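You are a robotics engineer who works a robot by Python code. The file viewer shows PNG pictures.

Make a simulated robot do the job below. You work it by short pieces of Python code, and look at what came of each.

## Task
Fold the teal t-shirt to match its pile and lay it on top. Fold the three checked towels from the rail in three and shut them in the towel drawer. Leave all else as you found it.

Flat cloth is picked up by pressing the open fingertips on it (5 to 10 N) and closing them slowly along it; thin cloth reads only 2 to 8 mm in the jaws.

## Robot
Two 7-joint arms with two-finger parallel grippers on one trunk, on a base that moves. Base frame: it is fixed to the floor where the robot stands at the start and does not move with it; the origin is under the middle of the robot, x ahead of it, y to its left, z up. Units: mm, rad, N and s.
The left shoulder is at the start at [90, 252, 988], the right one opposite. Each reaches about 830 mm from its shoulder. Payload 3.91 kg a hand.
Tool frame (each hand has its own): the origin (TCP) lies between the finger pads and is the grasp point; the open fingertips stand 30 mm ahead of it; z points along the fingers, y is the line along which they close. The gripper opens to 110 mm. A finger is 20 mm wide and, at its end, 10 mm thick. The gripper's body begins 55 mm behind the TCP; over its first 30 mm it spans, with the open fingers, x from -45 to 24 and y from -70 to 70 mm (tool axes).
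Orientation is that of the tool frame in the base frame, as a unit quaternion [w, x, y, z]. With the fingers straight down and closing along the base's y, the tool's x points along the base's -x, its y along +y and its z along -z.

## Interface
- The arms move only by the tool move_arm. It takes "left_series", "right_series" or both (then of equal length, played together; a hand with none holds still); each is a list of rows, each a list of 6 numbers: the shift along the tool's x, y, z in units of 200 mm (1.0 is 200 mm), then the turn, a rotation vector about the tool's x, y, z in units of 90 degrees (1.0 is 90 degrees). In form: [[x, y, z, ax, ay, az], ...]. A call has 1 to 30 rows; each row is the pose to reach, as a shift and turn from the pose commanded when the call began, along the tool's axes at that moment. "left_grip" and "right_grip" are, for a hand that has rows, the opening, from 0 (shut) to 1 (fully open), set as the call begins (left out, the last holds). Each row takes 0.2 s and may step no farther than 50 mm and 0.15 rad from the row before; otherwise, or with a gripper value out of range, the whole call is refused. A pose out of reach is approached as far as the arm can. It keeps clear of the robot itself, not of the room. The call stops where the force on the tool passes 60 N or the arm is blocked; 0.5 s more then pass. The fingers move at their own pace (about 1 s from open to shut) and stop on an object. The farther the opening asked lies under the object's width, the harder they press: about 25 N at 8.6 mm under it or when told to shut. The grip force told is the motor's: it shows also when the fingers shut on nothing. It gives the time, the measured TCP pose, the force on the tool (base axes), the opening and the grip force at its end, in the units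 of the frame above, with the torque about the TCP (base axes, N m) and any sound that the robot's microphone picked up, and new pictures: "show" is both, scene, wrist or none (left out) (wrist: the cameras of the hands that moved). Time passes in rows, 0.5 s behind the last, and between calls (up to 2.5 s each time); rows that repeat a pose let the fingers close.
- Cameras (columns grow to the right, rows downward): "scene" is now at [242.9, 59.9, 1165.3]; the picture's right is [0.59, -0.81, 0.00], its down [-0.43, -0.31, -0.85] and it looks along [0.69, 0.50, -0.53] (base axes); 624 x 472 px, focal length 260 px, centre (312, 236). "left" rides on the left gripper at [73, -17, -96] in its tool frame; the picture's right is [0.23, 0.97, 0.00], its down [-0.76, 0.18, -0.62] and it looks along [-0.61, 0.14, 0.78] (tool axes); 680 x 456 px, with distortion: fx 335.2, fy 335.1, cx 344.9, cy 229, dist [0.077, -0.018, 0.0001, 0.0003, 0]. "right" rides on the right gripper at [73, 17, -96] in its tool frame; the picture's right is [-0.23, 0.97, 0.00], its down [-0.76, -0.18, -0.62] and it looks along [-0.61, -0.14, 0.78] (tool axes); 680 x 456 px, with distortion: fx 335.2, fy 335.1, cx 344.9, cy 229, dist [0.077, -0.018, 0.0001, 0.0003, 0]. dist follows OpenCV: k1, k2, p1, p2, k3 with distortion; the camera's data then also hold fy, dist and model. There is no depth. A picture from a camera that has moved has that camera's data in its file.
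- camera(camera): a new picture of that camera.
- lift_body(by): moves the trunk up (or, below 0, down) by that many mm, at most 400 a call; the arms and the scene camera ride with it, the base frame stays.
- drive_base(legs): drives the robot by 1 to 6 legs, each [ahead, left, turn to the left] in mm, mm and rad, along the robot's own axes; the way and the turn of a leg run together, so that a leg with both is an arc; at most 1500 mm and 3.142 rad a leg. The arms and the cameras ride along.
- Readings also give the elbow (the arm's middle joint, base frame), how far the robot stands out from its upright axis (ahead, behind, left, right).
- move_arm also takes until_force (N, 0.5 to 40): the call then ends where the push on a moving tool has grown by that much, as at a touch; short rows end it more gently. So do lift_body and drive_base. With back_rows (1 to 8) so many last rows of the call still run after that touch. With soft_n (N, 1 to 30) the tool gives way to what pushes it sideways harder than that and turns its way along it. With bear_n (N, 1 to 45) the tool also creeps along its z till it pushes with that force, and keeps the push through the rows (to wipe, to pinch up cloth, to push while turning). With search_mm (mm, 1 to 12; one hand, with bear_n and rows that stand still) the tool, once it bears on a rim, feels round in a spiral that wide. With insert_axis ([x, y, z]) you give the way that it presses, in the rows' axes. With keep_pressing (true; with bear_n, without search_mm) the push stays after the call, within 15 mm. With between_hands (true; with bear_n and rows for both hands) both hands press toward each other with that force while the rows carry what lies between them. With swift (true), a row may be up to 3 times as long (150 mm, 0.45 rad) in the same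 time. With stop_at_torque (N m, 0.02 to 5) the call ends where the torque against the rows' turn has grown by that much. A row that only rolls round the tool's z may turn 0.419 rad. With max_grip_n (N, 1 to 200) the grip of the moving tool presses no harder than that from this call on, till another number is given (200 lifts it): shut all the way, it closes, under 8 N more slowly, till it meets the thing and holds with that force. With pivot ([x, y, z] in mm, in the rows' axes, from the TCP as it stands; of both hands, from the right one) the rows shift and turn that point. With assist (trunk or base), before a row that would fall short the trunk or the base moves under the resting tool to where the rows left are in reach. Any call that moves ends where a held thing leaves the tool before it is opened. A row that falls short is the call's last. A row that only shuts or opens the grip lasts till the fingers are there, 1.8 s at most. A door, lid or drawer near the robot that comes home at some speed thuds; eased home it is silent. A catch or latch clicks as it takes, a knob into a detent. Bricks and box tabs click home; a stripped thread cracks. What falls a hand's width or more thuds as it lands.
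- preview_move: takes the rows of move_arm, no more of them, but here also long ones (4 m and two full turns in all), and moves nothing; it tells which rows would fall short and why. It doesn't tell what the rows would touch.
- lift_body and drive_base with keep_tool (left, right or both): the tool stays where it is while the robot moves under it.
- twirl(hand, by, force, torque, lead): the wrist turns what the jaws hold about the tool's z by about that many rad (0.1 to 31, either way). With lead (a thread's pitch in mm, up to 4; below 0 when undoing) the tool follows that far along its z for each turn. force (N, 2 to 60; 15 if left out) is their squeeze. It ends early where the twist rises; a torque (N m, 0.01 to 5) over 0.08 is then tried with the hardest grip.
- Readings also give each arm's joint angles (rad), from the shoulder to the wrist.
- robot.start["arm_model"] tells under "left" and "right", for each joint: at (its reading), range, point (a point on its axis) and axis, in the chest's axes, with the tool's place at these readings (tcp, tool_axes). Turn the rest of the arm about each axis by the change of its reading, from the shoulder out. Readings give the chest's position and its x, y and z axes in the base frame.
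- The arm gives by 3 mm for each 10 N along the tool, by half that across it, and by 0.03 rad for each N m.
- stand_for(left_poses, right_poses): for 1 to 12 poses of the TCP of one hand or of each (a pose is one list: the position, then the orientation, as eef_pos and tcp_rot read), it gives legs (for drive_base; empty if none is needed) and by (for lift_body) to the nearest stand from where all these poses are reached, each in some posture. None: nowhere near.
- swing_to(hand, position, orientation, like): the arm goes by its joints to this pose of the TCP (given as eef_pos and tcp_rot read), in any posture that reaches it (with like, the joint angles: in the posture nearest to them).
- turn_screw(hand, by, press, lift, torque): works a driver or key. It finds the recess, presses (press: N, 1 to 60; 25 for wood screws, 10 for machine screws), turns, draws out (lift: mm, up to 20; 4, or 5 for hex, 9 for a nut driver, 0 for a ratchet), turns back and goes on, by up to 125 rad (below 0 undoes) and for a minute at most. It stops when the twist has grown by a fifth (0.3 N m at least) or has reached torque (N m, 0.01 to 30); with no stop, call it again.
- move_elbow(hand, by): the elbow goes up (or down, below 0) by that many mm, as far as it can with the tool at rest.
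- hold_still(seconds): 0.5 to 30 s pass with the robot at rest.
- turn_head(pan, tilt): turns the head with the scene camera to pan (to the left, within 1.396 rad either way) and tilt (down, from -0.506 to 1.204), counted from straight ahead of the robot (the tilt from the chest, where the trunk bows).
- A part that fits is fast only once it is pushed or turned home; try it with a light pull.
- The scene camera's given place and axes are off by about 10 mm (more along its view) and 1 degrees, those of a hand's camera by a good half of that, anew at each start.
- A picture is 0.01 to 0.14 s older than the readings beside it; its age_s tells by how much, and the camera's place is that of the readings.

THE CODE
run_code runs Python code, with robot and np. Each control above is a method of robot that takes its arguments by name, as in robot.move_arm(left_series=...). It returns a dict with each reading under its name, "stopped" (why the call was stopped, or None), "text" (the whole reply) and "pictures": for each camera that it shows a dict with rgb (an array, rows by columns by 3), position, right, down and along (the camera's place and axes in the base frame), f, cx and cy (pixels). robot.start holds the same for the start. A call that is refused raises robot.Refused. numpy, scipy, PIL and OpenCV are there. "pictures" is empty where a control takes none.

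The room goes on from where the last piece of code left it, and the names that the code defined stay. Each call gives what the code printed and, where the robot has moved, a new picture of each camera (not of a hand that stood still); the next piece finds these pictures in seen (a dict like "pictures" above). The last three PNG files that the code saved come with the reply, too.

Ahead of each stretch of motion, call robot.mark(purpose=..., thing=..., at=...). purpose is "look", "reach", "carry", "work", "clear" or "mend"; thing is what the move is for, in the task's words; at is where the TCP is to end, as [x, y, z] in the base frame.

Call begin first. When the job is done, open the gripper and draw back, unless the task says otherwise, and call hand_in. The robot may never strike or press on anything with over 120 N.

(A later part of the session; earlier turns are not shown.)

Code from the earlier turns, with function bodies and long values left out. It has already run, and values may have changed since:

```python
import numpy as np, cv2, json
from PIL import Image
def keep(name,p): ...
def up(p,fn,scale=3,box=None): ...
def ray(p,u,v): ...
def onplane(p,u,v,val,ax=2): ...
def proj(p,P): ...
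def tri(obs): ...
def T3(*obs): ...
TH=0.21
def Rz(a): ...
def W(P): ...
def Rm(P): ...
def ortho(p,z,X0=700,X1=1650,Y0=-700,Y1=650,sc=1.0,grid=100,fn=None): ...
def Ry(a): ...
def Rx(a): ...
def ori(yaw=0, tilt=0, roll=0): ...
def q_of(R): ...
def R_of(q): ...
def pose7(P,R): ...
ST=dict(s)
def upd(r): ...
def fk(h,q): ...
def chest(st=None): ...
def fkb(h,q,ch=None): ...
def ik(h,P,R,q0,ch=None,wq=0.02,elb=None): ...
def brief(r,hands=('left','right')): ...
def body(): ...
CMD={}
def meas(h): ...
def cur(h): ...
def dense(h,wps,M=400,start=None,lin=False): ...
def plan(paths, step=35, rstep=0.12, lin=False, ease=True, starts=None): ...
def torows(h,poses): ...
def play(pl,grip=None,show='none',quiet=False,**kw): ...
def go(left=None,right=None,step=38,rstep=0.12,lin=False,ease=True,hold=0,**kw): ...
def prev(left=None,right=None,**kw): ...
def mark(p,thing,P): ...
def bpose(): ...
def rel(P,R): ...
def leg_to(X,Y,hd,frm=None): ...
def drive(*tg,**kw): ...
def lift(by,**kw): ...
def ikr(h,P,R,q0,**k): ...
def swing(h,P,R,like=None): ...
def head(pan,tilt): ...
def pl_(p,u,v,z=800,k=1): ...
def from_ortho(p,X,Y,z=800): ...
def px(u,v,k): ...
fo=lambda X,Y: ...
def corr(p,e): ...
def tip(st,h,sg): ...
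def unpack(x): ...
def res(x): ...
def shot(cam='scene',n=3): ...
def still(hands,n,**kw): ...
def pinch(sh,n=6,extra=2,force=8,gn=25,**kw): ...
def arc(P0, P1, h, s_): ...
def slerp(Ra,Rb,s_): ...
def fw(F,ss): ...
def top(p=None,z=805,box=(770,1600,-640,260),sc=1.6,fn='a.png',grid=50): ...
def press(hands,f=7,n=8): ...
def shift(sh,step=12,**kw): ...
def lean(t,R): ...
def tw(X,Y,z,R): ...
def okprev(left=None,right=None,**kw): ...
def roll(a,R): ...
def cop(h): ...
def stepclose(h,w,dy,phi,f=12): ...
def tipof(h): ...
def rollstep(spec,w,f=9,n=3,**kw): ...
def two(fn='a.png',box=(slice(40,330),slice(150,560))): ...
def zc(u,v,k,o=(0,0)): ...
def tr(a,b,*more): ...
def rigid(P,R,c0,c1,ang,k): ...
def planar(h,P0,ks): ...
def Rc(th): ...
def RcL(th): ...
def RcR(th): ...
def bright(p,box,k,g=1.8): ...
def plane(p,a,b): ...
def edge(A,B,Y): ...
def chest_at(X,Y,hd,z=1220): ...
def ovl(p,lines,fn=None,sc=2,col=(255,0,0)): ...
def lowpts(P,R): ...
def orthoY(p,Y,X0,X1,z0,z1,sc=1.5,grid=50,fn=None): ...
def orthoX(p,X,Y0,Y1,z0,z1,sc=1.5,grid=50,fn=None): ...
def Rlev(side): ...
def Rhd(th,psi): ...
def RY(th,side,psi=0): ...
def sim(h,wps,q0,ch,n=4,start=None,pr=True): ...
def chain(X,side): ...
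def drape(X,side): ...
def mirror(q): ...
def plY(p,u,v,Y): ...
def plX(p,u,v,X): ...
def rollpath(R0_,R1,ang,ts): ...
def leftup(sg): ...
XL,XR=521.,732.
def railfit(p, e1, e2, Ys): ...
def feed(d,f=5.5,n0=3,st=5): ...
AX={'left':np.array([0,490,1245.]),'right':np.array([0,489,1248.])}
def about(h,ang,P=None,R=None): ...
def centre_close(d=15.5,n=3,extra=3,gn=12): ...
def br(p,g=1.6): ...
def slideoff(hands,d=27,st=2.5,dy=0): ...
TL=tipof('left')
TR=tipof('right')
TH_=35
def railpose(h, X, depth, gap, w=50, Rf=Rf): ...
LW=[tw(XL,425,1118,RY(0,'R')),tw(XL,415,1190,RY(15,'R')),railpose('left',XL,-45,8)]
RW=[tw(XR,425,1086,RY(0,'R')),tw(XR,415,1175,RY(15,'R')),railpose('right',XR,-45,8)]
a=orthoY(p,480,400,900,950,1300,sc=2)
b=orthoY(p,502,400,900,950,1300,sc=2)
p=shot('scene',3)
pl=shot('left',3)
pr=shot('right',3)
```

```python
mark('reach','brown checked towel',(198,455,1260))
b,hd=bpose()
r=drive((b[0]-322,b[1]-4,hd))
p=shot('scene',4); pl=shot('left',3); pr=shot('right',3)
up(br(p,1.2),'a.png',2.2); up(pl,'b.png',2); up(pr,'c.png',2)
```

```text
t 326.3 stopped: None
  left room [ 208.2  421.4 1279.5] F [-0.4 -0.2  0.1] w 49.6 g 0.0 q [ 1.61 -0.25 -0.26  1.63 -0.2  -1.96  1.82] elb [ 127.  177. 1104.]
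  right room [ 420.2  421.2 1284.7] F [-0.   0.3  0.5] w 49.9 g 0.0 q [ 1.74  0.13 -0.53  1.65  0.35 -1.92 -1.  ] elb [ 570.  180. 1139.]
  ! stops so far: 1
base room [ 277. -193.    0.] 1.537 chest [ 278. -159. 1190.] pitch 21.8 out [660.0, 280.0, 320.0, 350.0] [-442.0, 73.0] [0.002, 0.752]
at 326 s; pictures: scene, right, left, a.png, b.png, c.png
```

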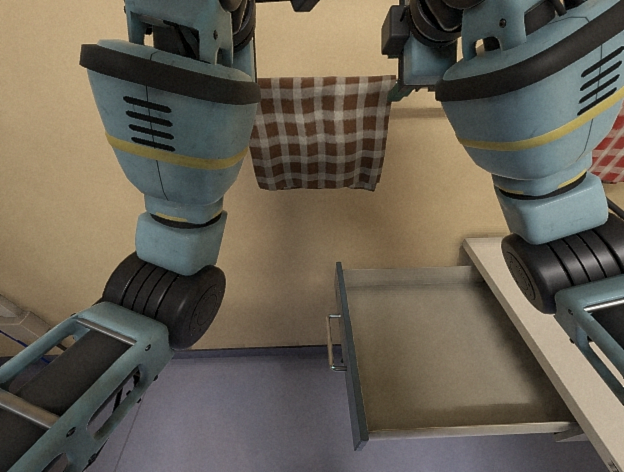

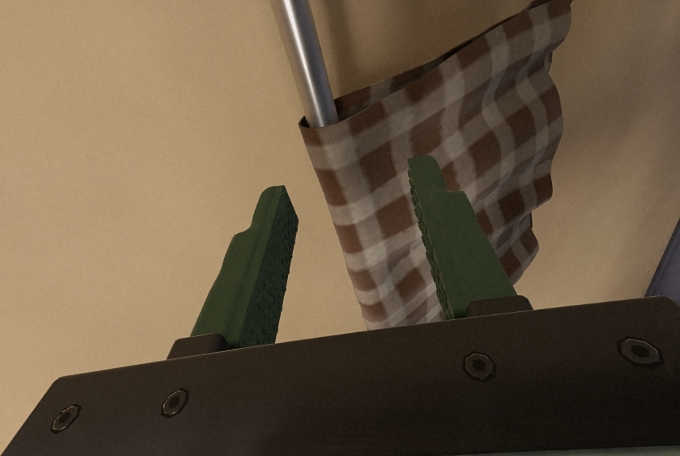

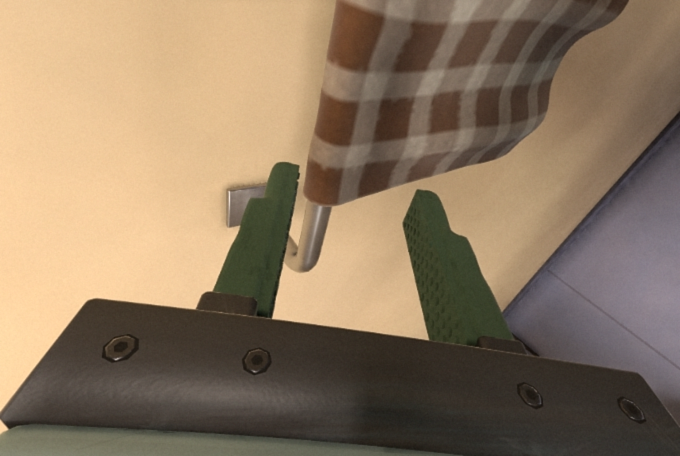

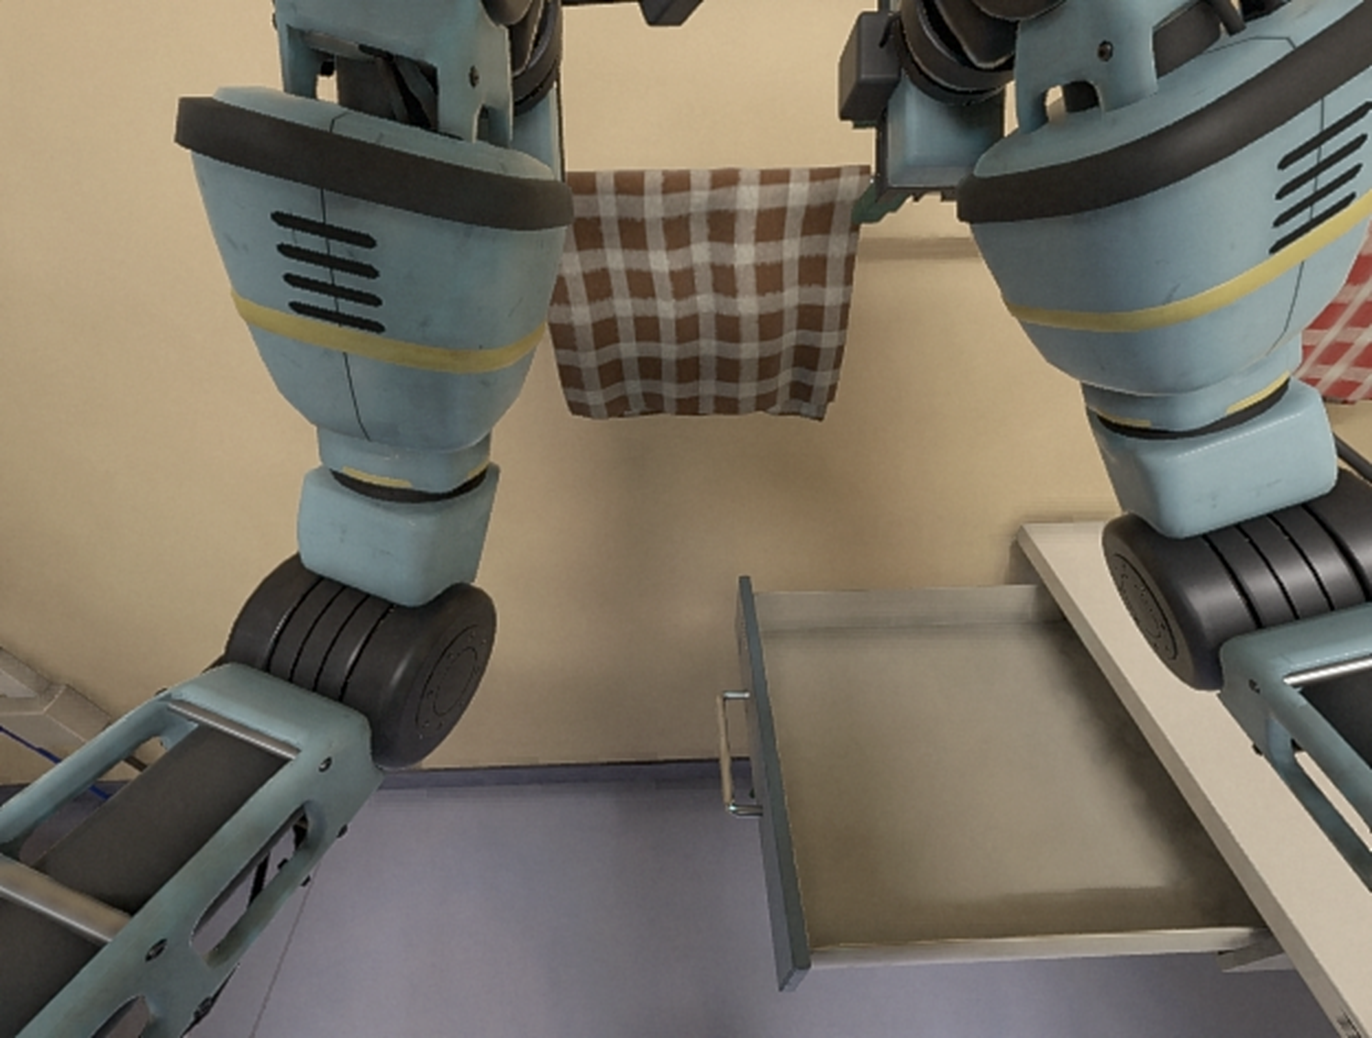

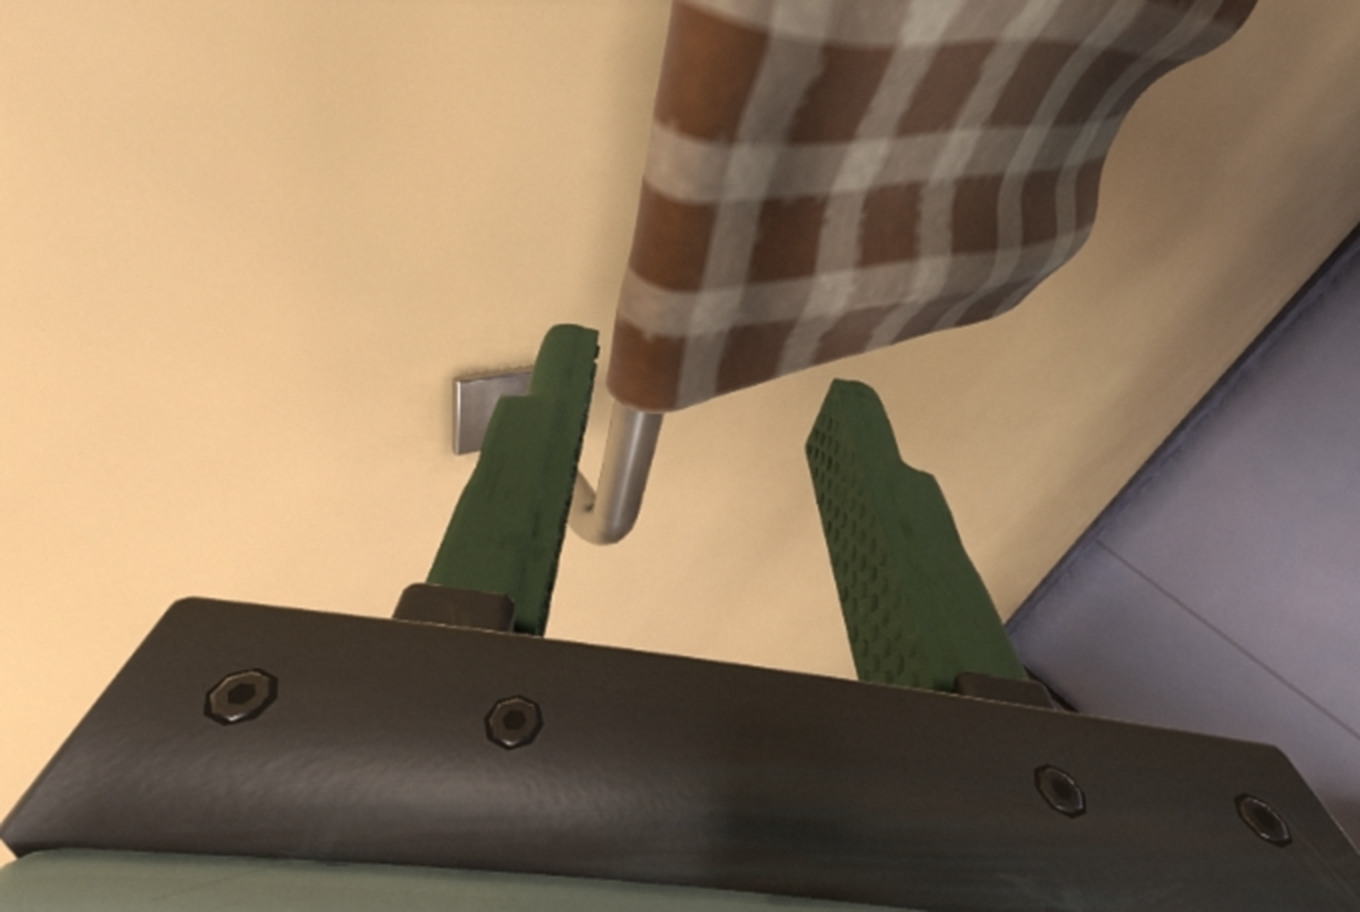

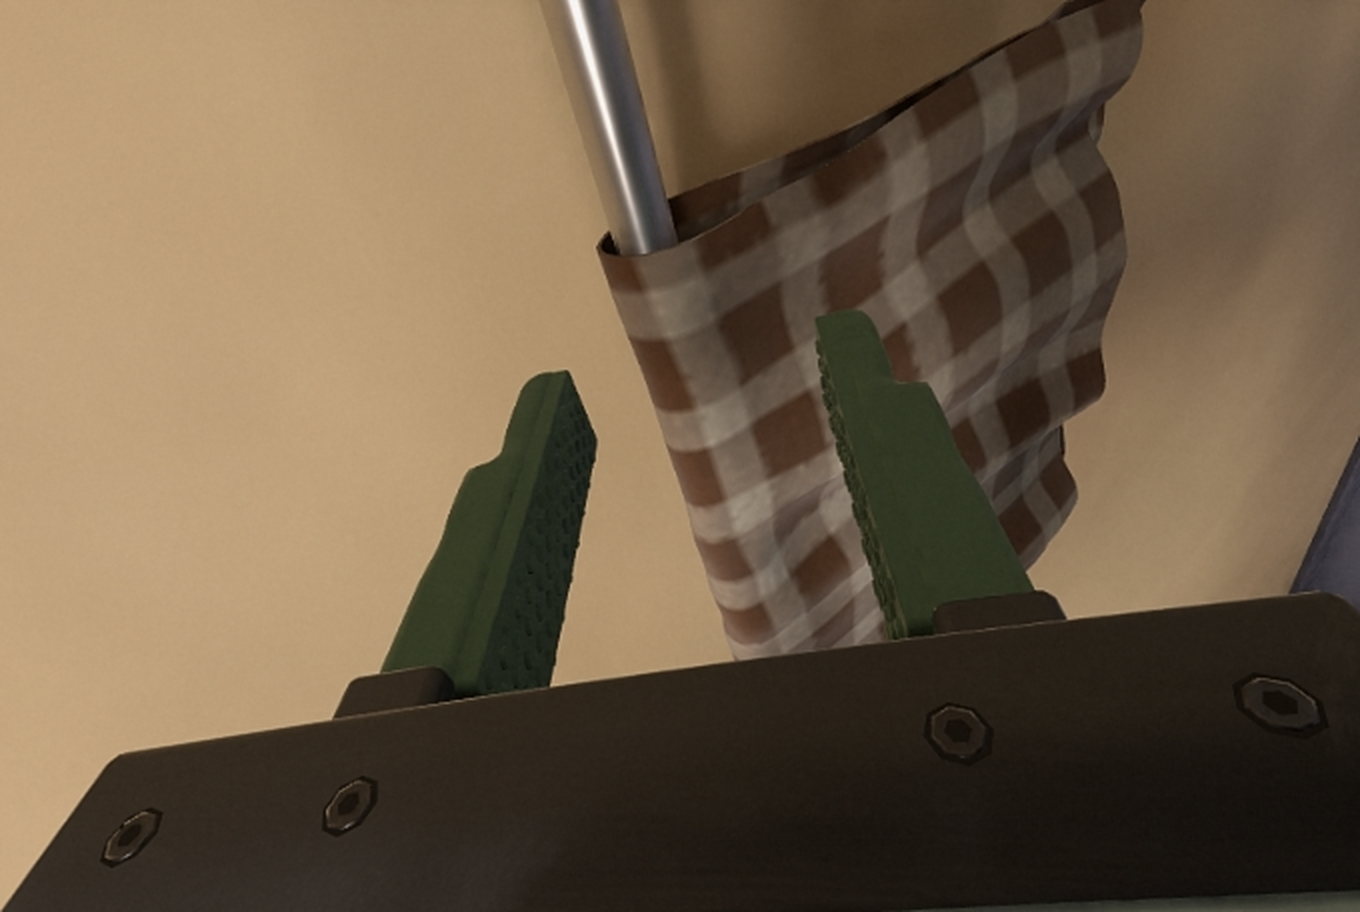

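```python
def railYz(p,u,v,z):
    o,d=ray(p,u,v); o=Rm(o); d=Rz(TH).T@d; return (o+d*(z-o[2])/d[2]).round(1)
for Y in (478,482,486): print(Y,plY(pl,332,205,Y).round(),plY(pr,338,121,Y).round())
for Y in (485,490,495): print(Y,'rail z',plY(pl,311.3,240,Y).round(1),plY(pr,306,55,Y).round(1))
orthoY(p,480,100,550,1000,1300,sc=2.4,fn='a.png')
print(tr((pr,338,121),(p,866/2.2-.3,190/2.2-.3)))
```

```text
478 [ 169.  478. 1239.] [ 430.  478. 1250.]
482 [ 165.  482. 1235.] [ 428.  482. 1248.]
486 [ 162.  486. 1232.] [ 427.  486. 1246.]
485 rail z [ 136.4  485.  1242.9] [ 459.7  485.  1253.6]
490 rail z [ 130.9  490.  1238.9] [ 458.8  490.  1251.1]
495 rail z [ 125.5  495.  1234.9] [ 457.9  495.  1248.7]
(array([ 430.7,  476.4, 1251.1]), [0.0, 0.0])
at 326 s; pictures: a.png
```

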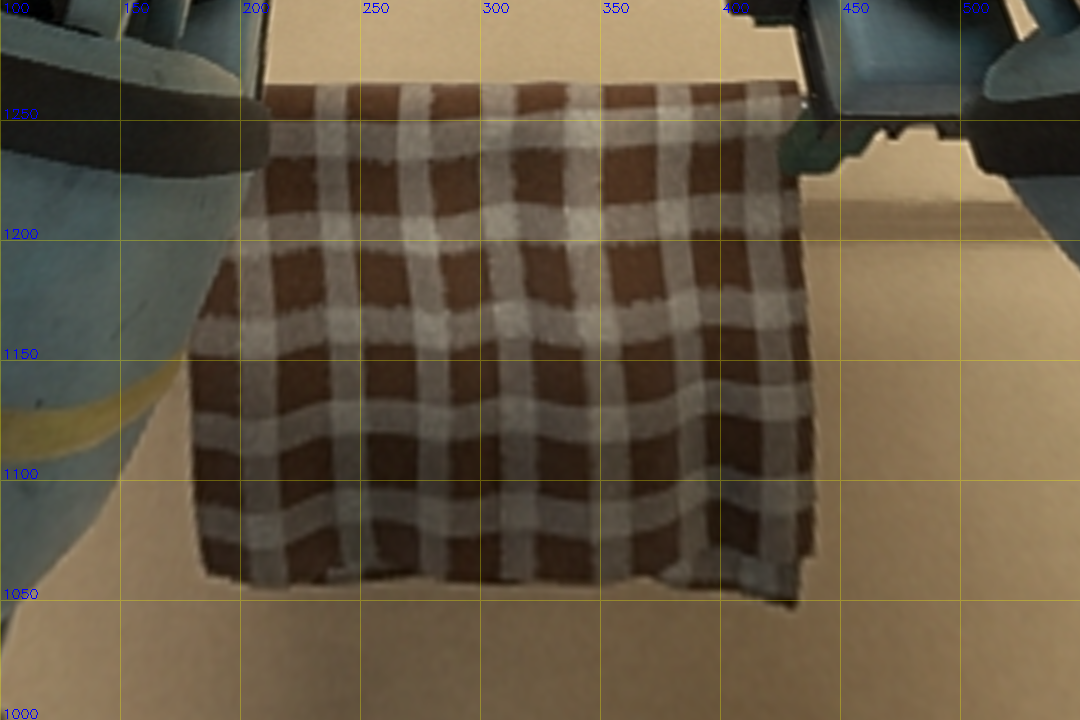

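```python
AX={'left':np.array([0,488.5,1245.8]),'right':np.array([0,488.5,1249.])}
def feed2(d,f=6,n0=3,st=5):
    pl={}; n=int(np.ceil(max(abs(v) for v in d.values())/st))
    for h in d:
        P,R=cur(h); m=meas(h)[0]; P=P+R[:,1]*((m-P)@R[:,1]); CMD[h]=(P,R)
        pl[h]=[(P,R)]*n0+[(P+R[:,2]*d[h]*(i+1)/n,R) for i in range(n)]
    r=play(pl,bear_n=f,insert_axis=[0,1,0])
    for h in pl:
        P,R=CMD[h]; CMD[h]=(P+R[:,1]*((meas(h)[0]-P)@R[:,1]),R)
    return r
XL,XR=193.,405.
LW=[railpose('left',XL,-18,8),railpose('left',XL,4,6),railpose('left',XL,5,0.5)]
RW=[railpose('right',XR,-18,8),railpose('right',XR,4,6),railpose('right',XR,5,0.5)]
okprev(left=LW+[railpose('left',XL,61,0)],right=RW+[railpose('right',XR,51,0)])
mark('reach','brown checked towel',LW[-1][0])
go(left=LW,right=RW,step=10,quiet=True)
mark('work','brown checked towel',railpose('left',XL,61,0)[0])
feed2({'left':55,'right':45})
p=shot('scene',3); pl=shot('left',3); pr=shot('right',3)
orthoY(br(p,1.3),480,100,550,950,1300,sc=2.4,fn='a.png'); up(br(pl),'b.png',2); up(br(pr),'c.png',2)
```

```text
t 331.5 stopped: None
  left room [ 193.8  503.5 1216.7] F [-0.   1.4  5.7] w 50.8 g 2.9 q [ 1.55 -0.21 -0.21  1.41 -0.18 -1.66  1.82] elb [ 111.  176. 1083.]
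  right room [ 405.8  495.  1225.1] F [-0.3  2.4  5.3] w 51.0 g 2.3 q [ 1.68  0.1  -0.59  1.41  0.3  -1.63 -1.03] elb [ 558.  178. 1119.]
  ! left joints allow a turn about the tool's z of: [5.76, -0.524]
  ! right joints allow a turn about the tool's z of: [2.269, -2.443]
  ! stops so far: 1
at 333 s; pictures: scene, right, left, a.png, b.png, c.png
```

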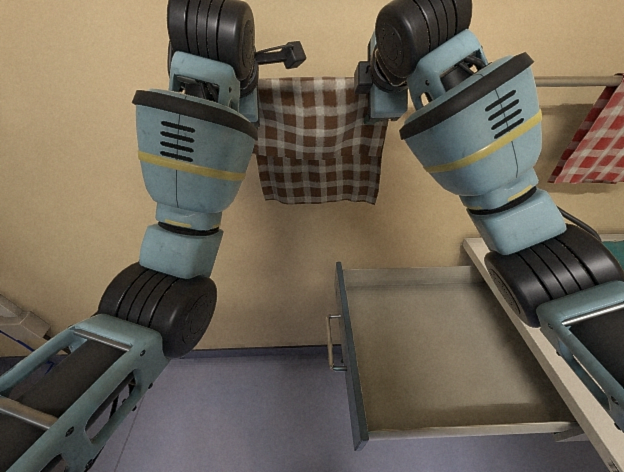

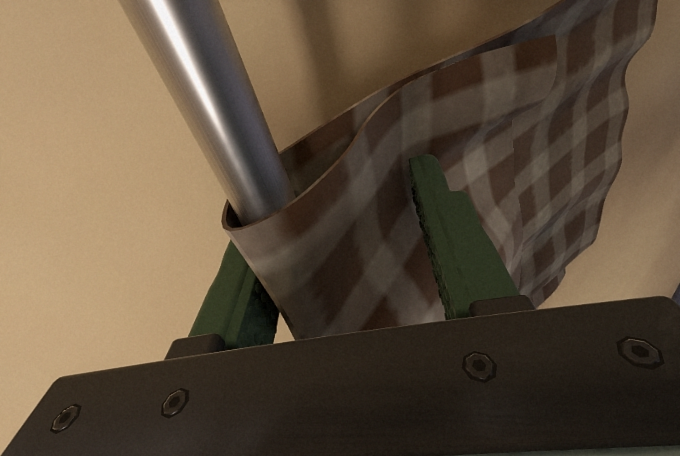

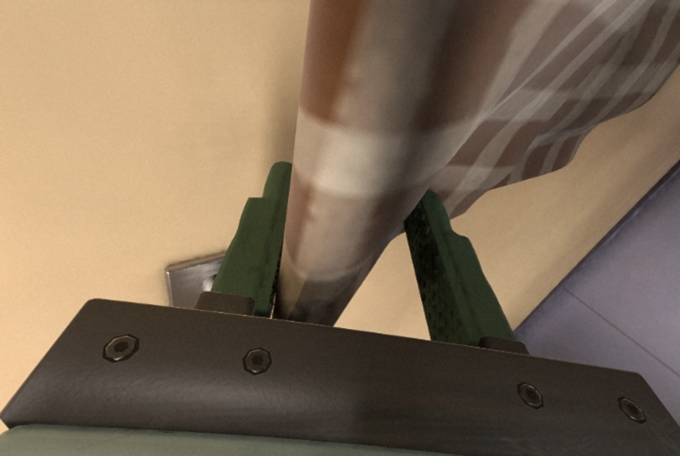

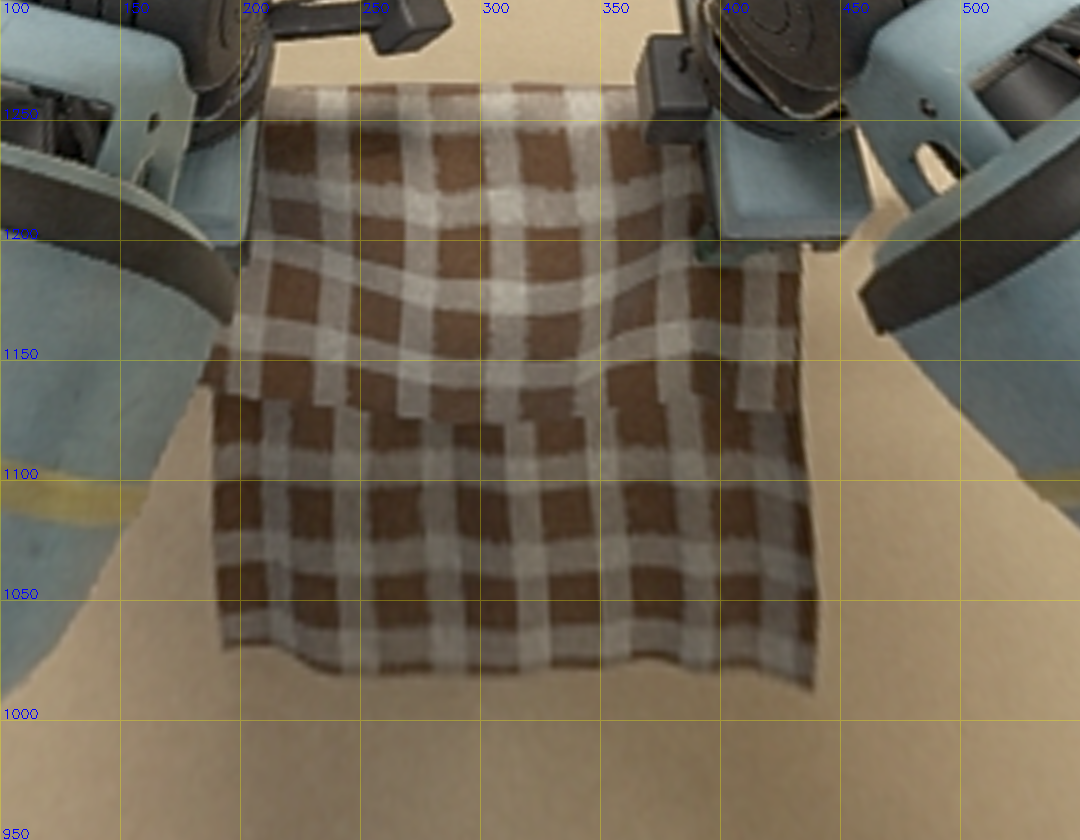

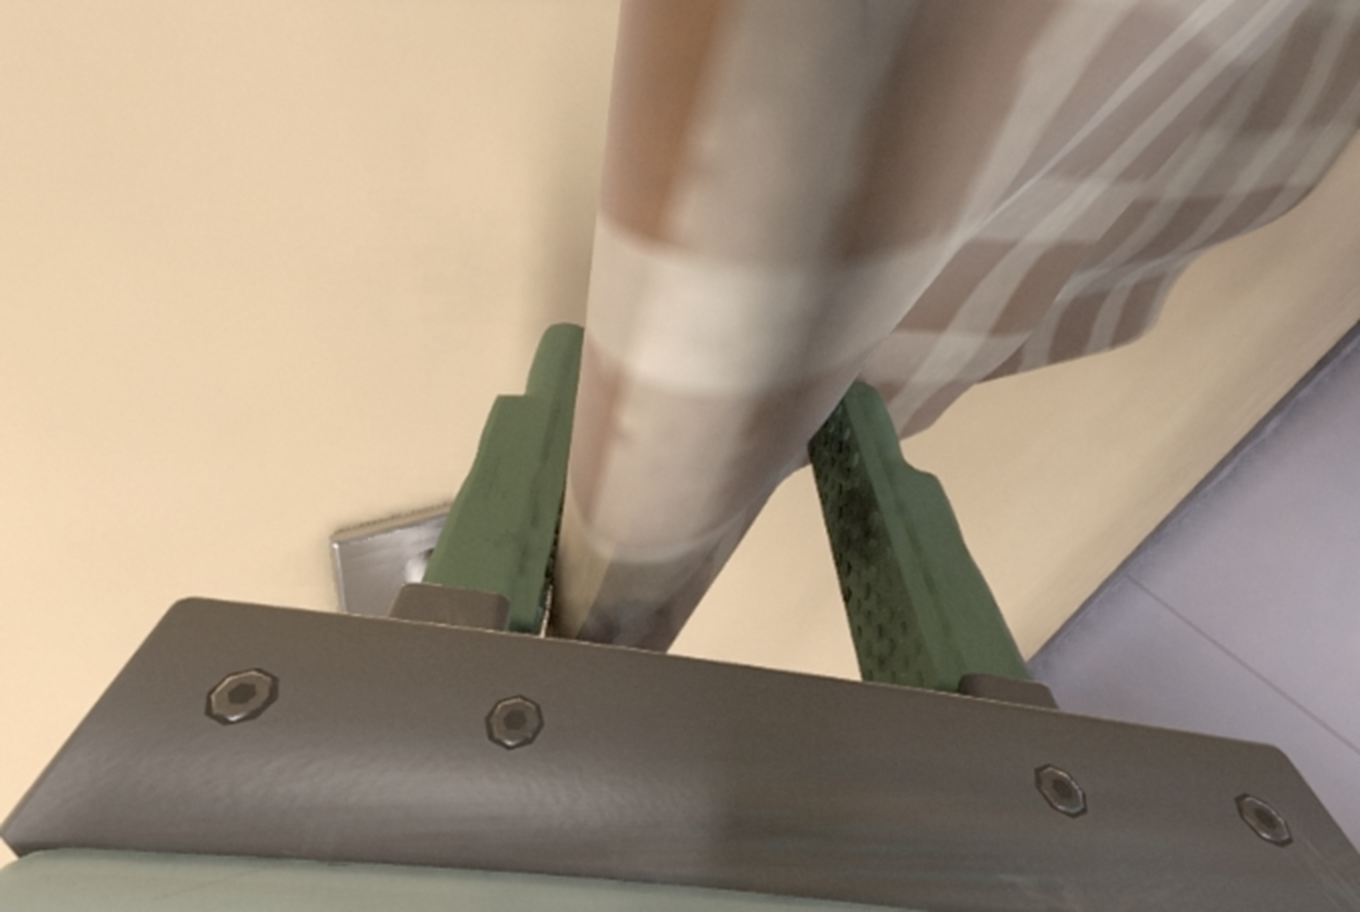

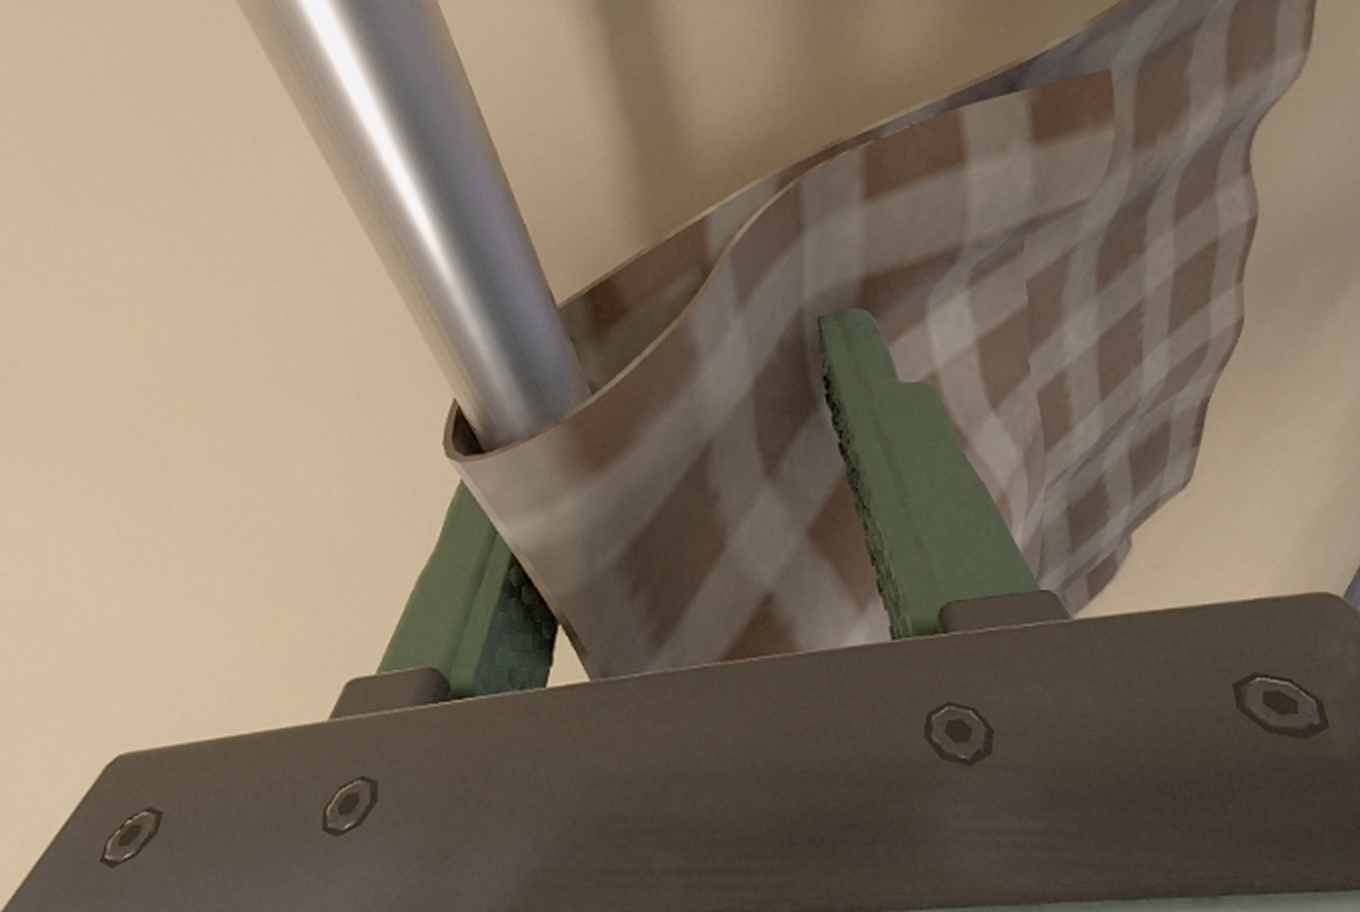

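```python
def bearclose():
    r=still(('left','right'),10,grip=0,max_grip_n=10,bear_n=4,insert_axis=[0,1,0],quiet=True)
    if r['stopped'] or max(r['left_width'],r['right_width'])>21:
        print('again',r['stopped'],r['left_width'],r['right_width']); CMD.clear()
        r=still(('left','right'),6,grip=0,max_grip_n=14,bear_n=3,insert_axis=[0,1,0],quiet=True)
    for h in ('left','right'):
        P,R=CMD[h]; CMD[h]=(P+R[:,1]*((meas(h)[0]-P)@R[:,1]),R)
    brief(r); return r
mark('reach','brown checked towel',meas('left')[0]+[0,9,13])
bearclose()
p=shot('scene',2); pl=shot('left',2); pr=shot('right',2)
orthoY(br(p,1.3),480,100,550,950,1300,sc=2.4,fn='a.png'); up(br(pr),'c.png',2)
```

```text
t 338.0 stopped: None
  left room [ 193.4  512.7 1229.6] F [0.5 1.2 4.2] w 18.8 g 9.2 q [ 1.6  -0.21 -0.19  1.34 -0.18 -1.64  1.82] elb [ 112.  181. 1100.]
  right room [ 405.9  504.6 1238. ] F [-0.2  2.4  4. ] w 18.4 g 10.0 q [ 1.73  0.08 -0.58  1.34  0.3  -1.61 -1.04] elb [ 553.  181. 1134.]
  ! left joints allow a turn about the tool's z of: [5.76, -0.698]
  ! right joints allow a turn about the tool's z of: [2.269, -2.443]
  ! stops so far: 1
at 338 s; pictures: scene, right, left, a.png, c.png
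```

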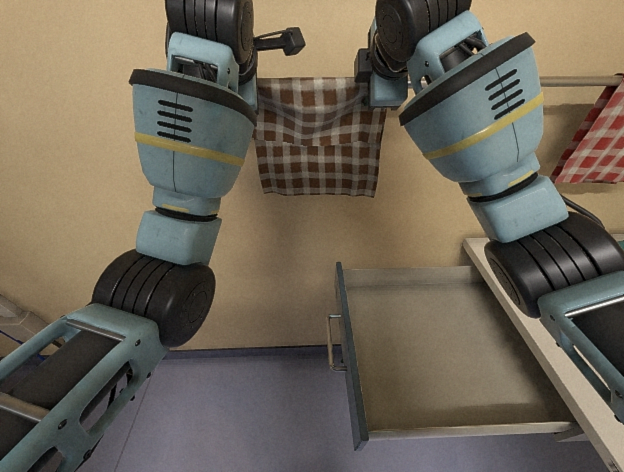

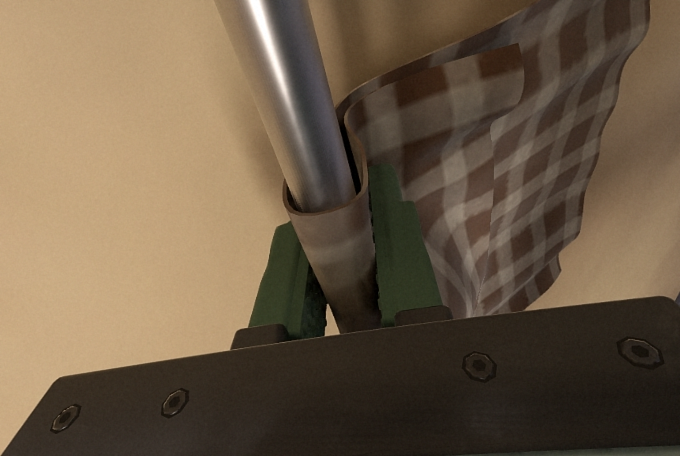

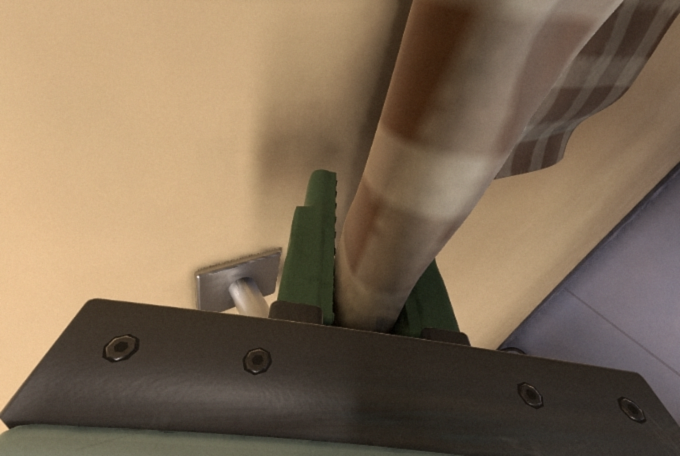

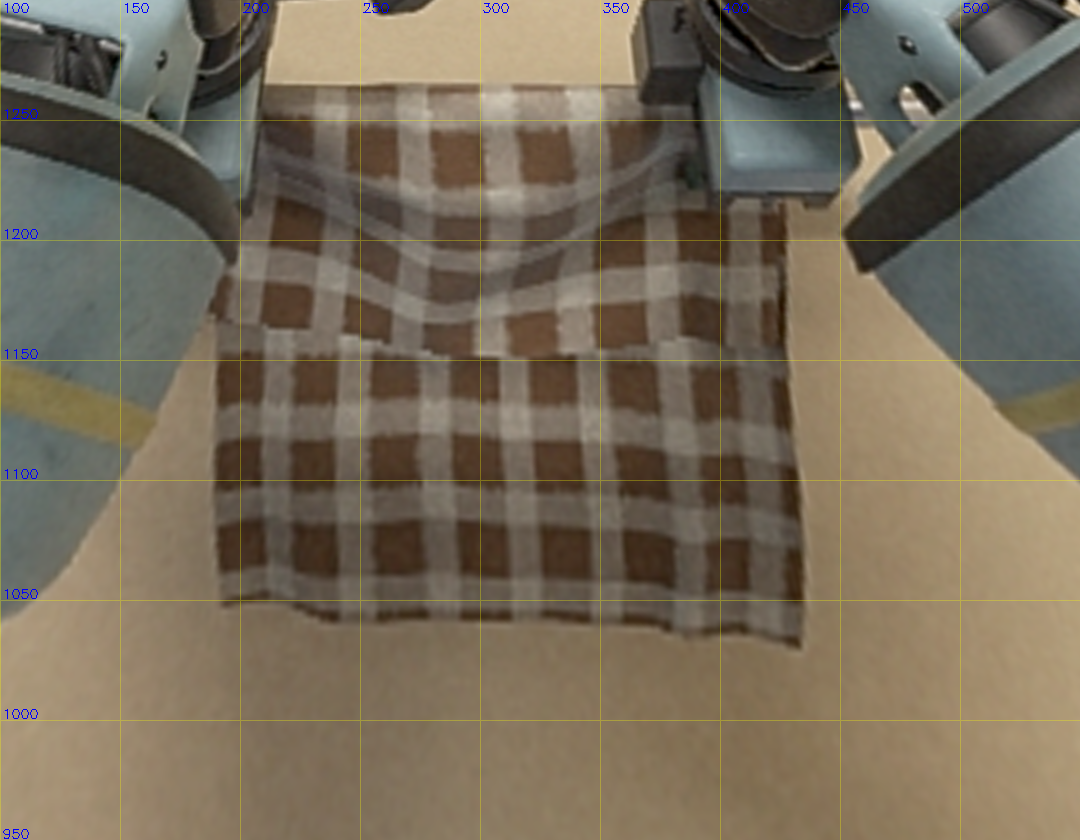

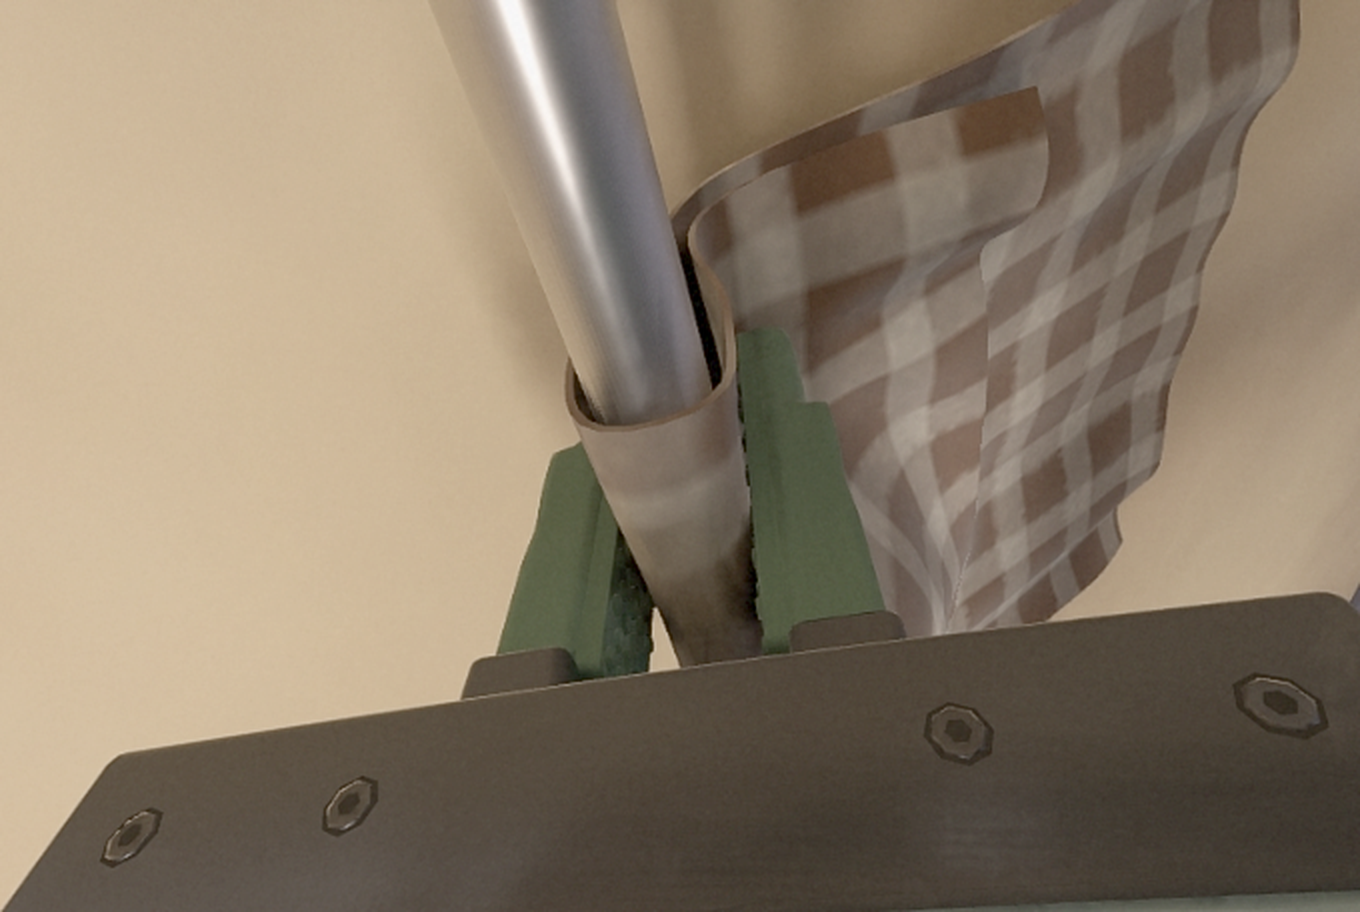

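```python
mark('carry','brown checked towel',(455,260,950))
def pulloff(ds):
    pl={}
    for h in ('left','right'):
        P,R=cur(h); pl[h]=[(P-R[:,2]*d-R[:,1]*0.4,R) for d in ds]
    r=play(pl,quiet=True,max_grip_n=200,grip=0)
    if r['stopped']:
        print('STOP',r['stopped'],r['left_width'],r['right_width'])
        r=robot.move_arm(left_series=[[0]*6],right_series=[[0]*6],left_grip=0,right_grip=0); CMD.clear()
    brief(r); return r
pulloff(list(np.arange(3,42,6.))+list(np.arange(43,77,3.)))
p=shot('scene',1); pl=shot('left',1); pr=shot('right',1)
orthoY(br(p,1.3),480,100,550,950,1350,sc=2.4,fn='a.png'); up(br(pl),'b.png',2); up(br(pr),'c.png',2)
```

```text
t 342.3 stopped: None
  left room [ 193.3  451.1 1271.1] F [ 0.2  0.2 -0.2] w 3.0 g 19.3 q [ 1.61 -0.24 -0.2   1.55 -0.2  -1.87  1.79] elb [ 122.  179. 1104.]
  right room [ 405.1  443.  1281.8] F [-0.1  0.8  0.7] w 7.3 g 21.5 q [ 1.76  0.1  -0.56  1.55  0.33 -1.84 -1.01] elb [ 559.  181. 1145.]
  ! left joints allow a turn about the tool's z of: [5.76, -0.524]
  ! right joints allow a turn about the tool's z of: [2.094, -2.443]
  ! stops so far: 1
at 343 s; pictures: scene, right, left, a.png, b.png, c.png
```

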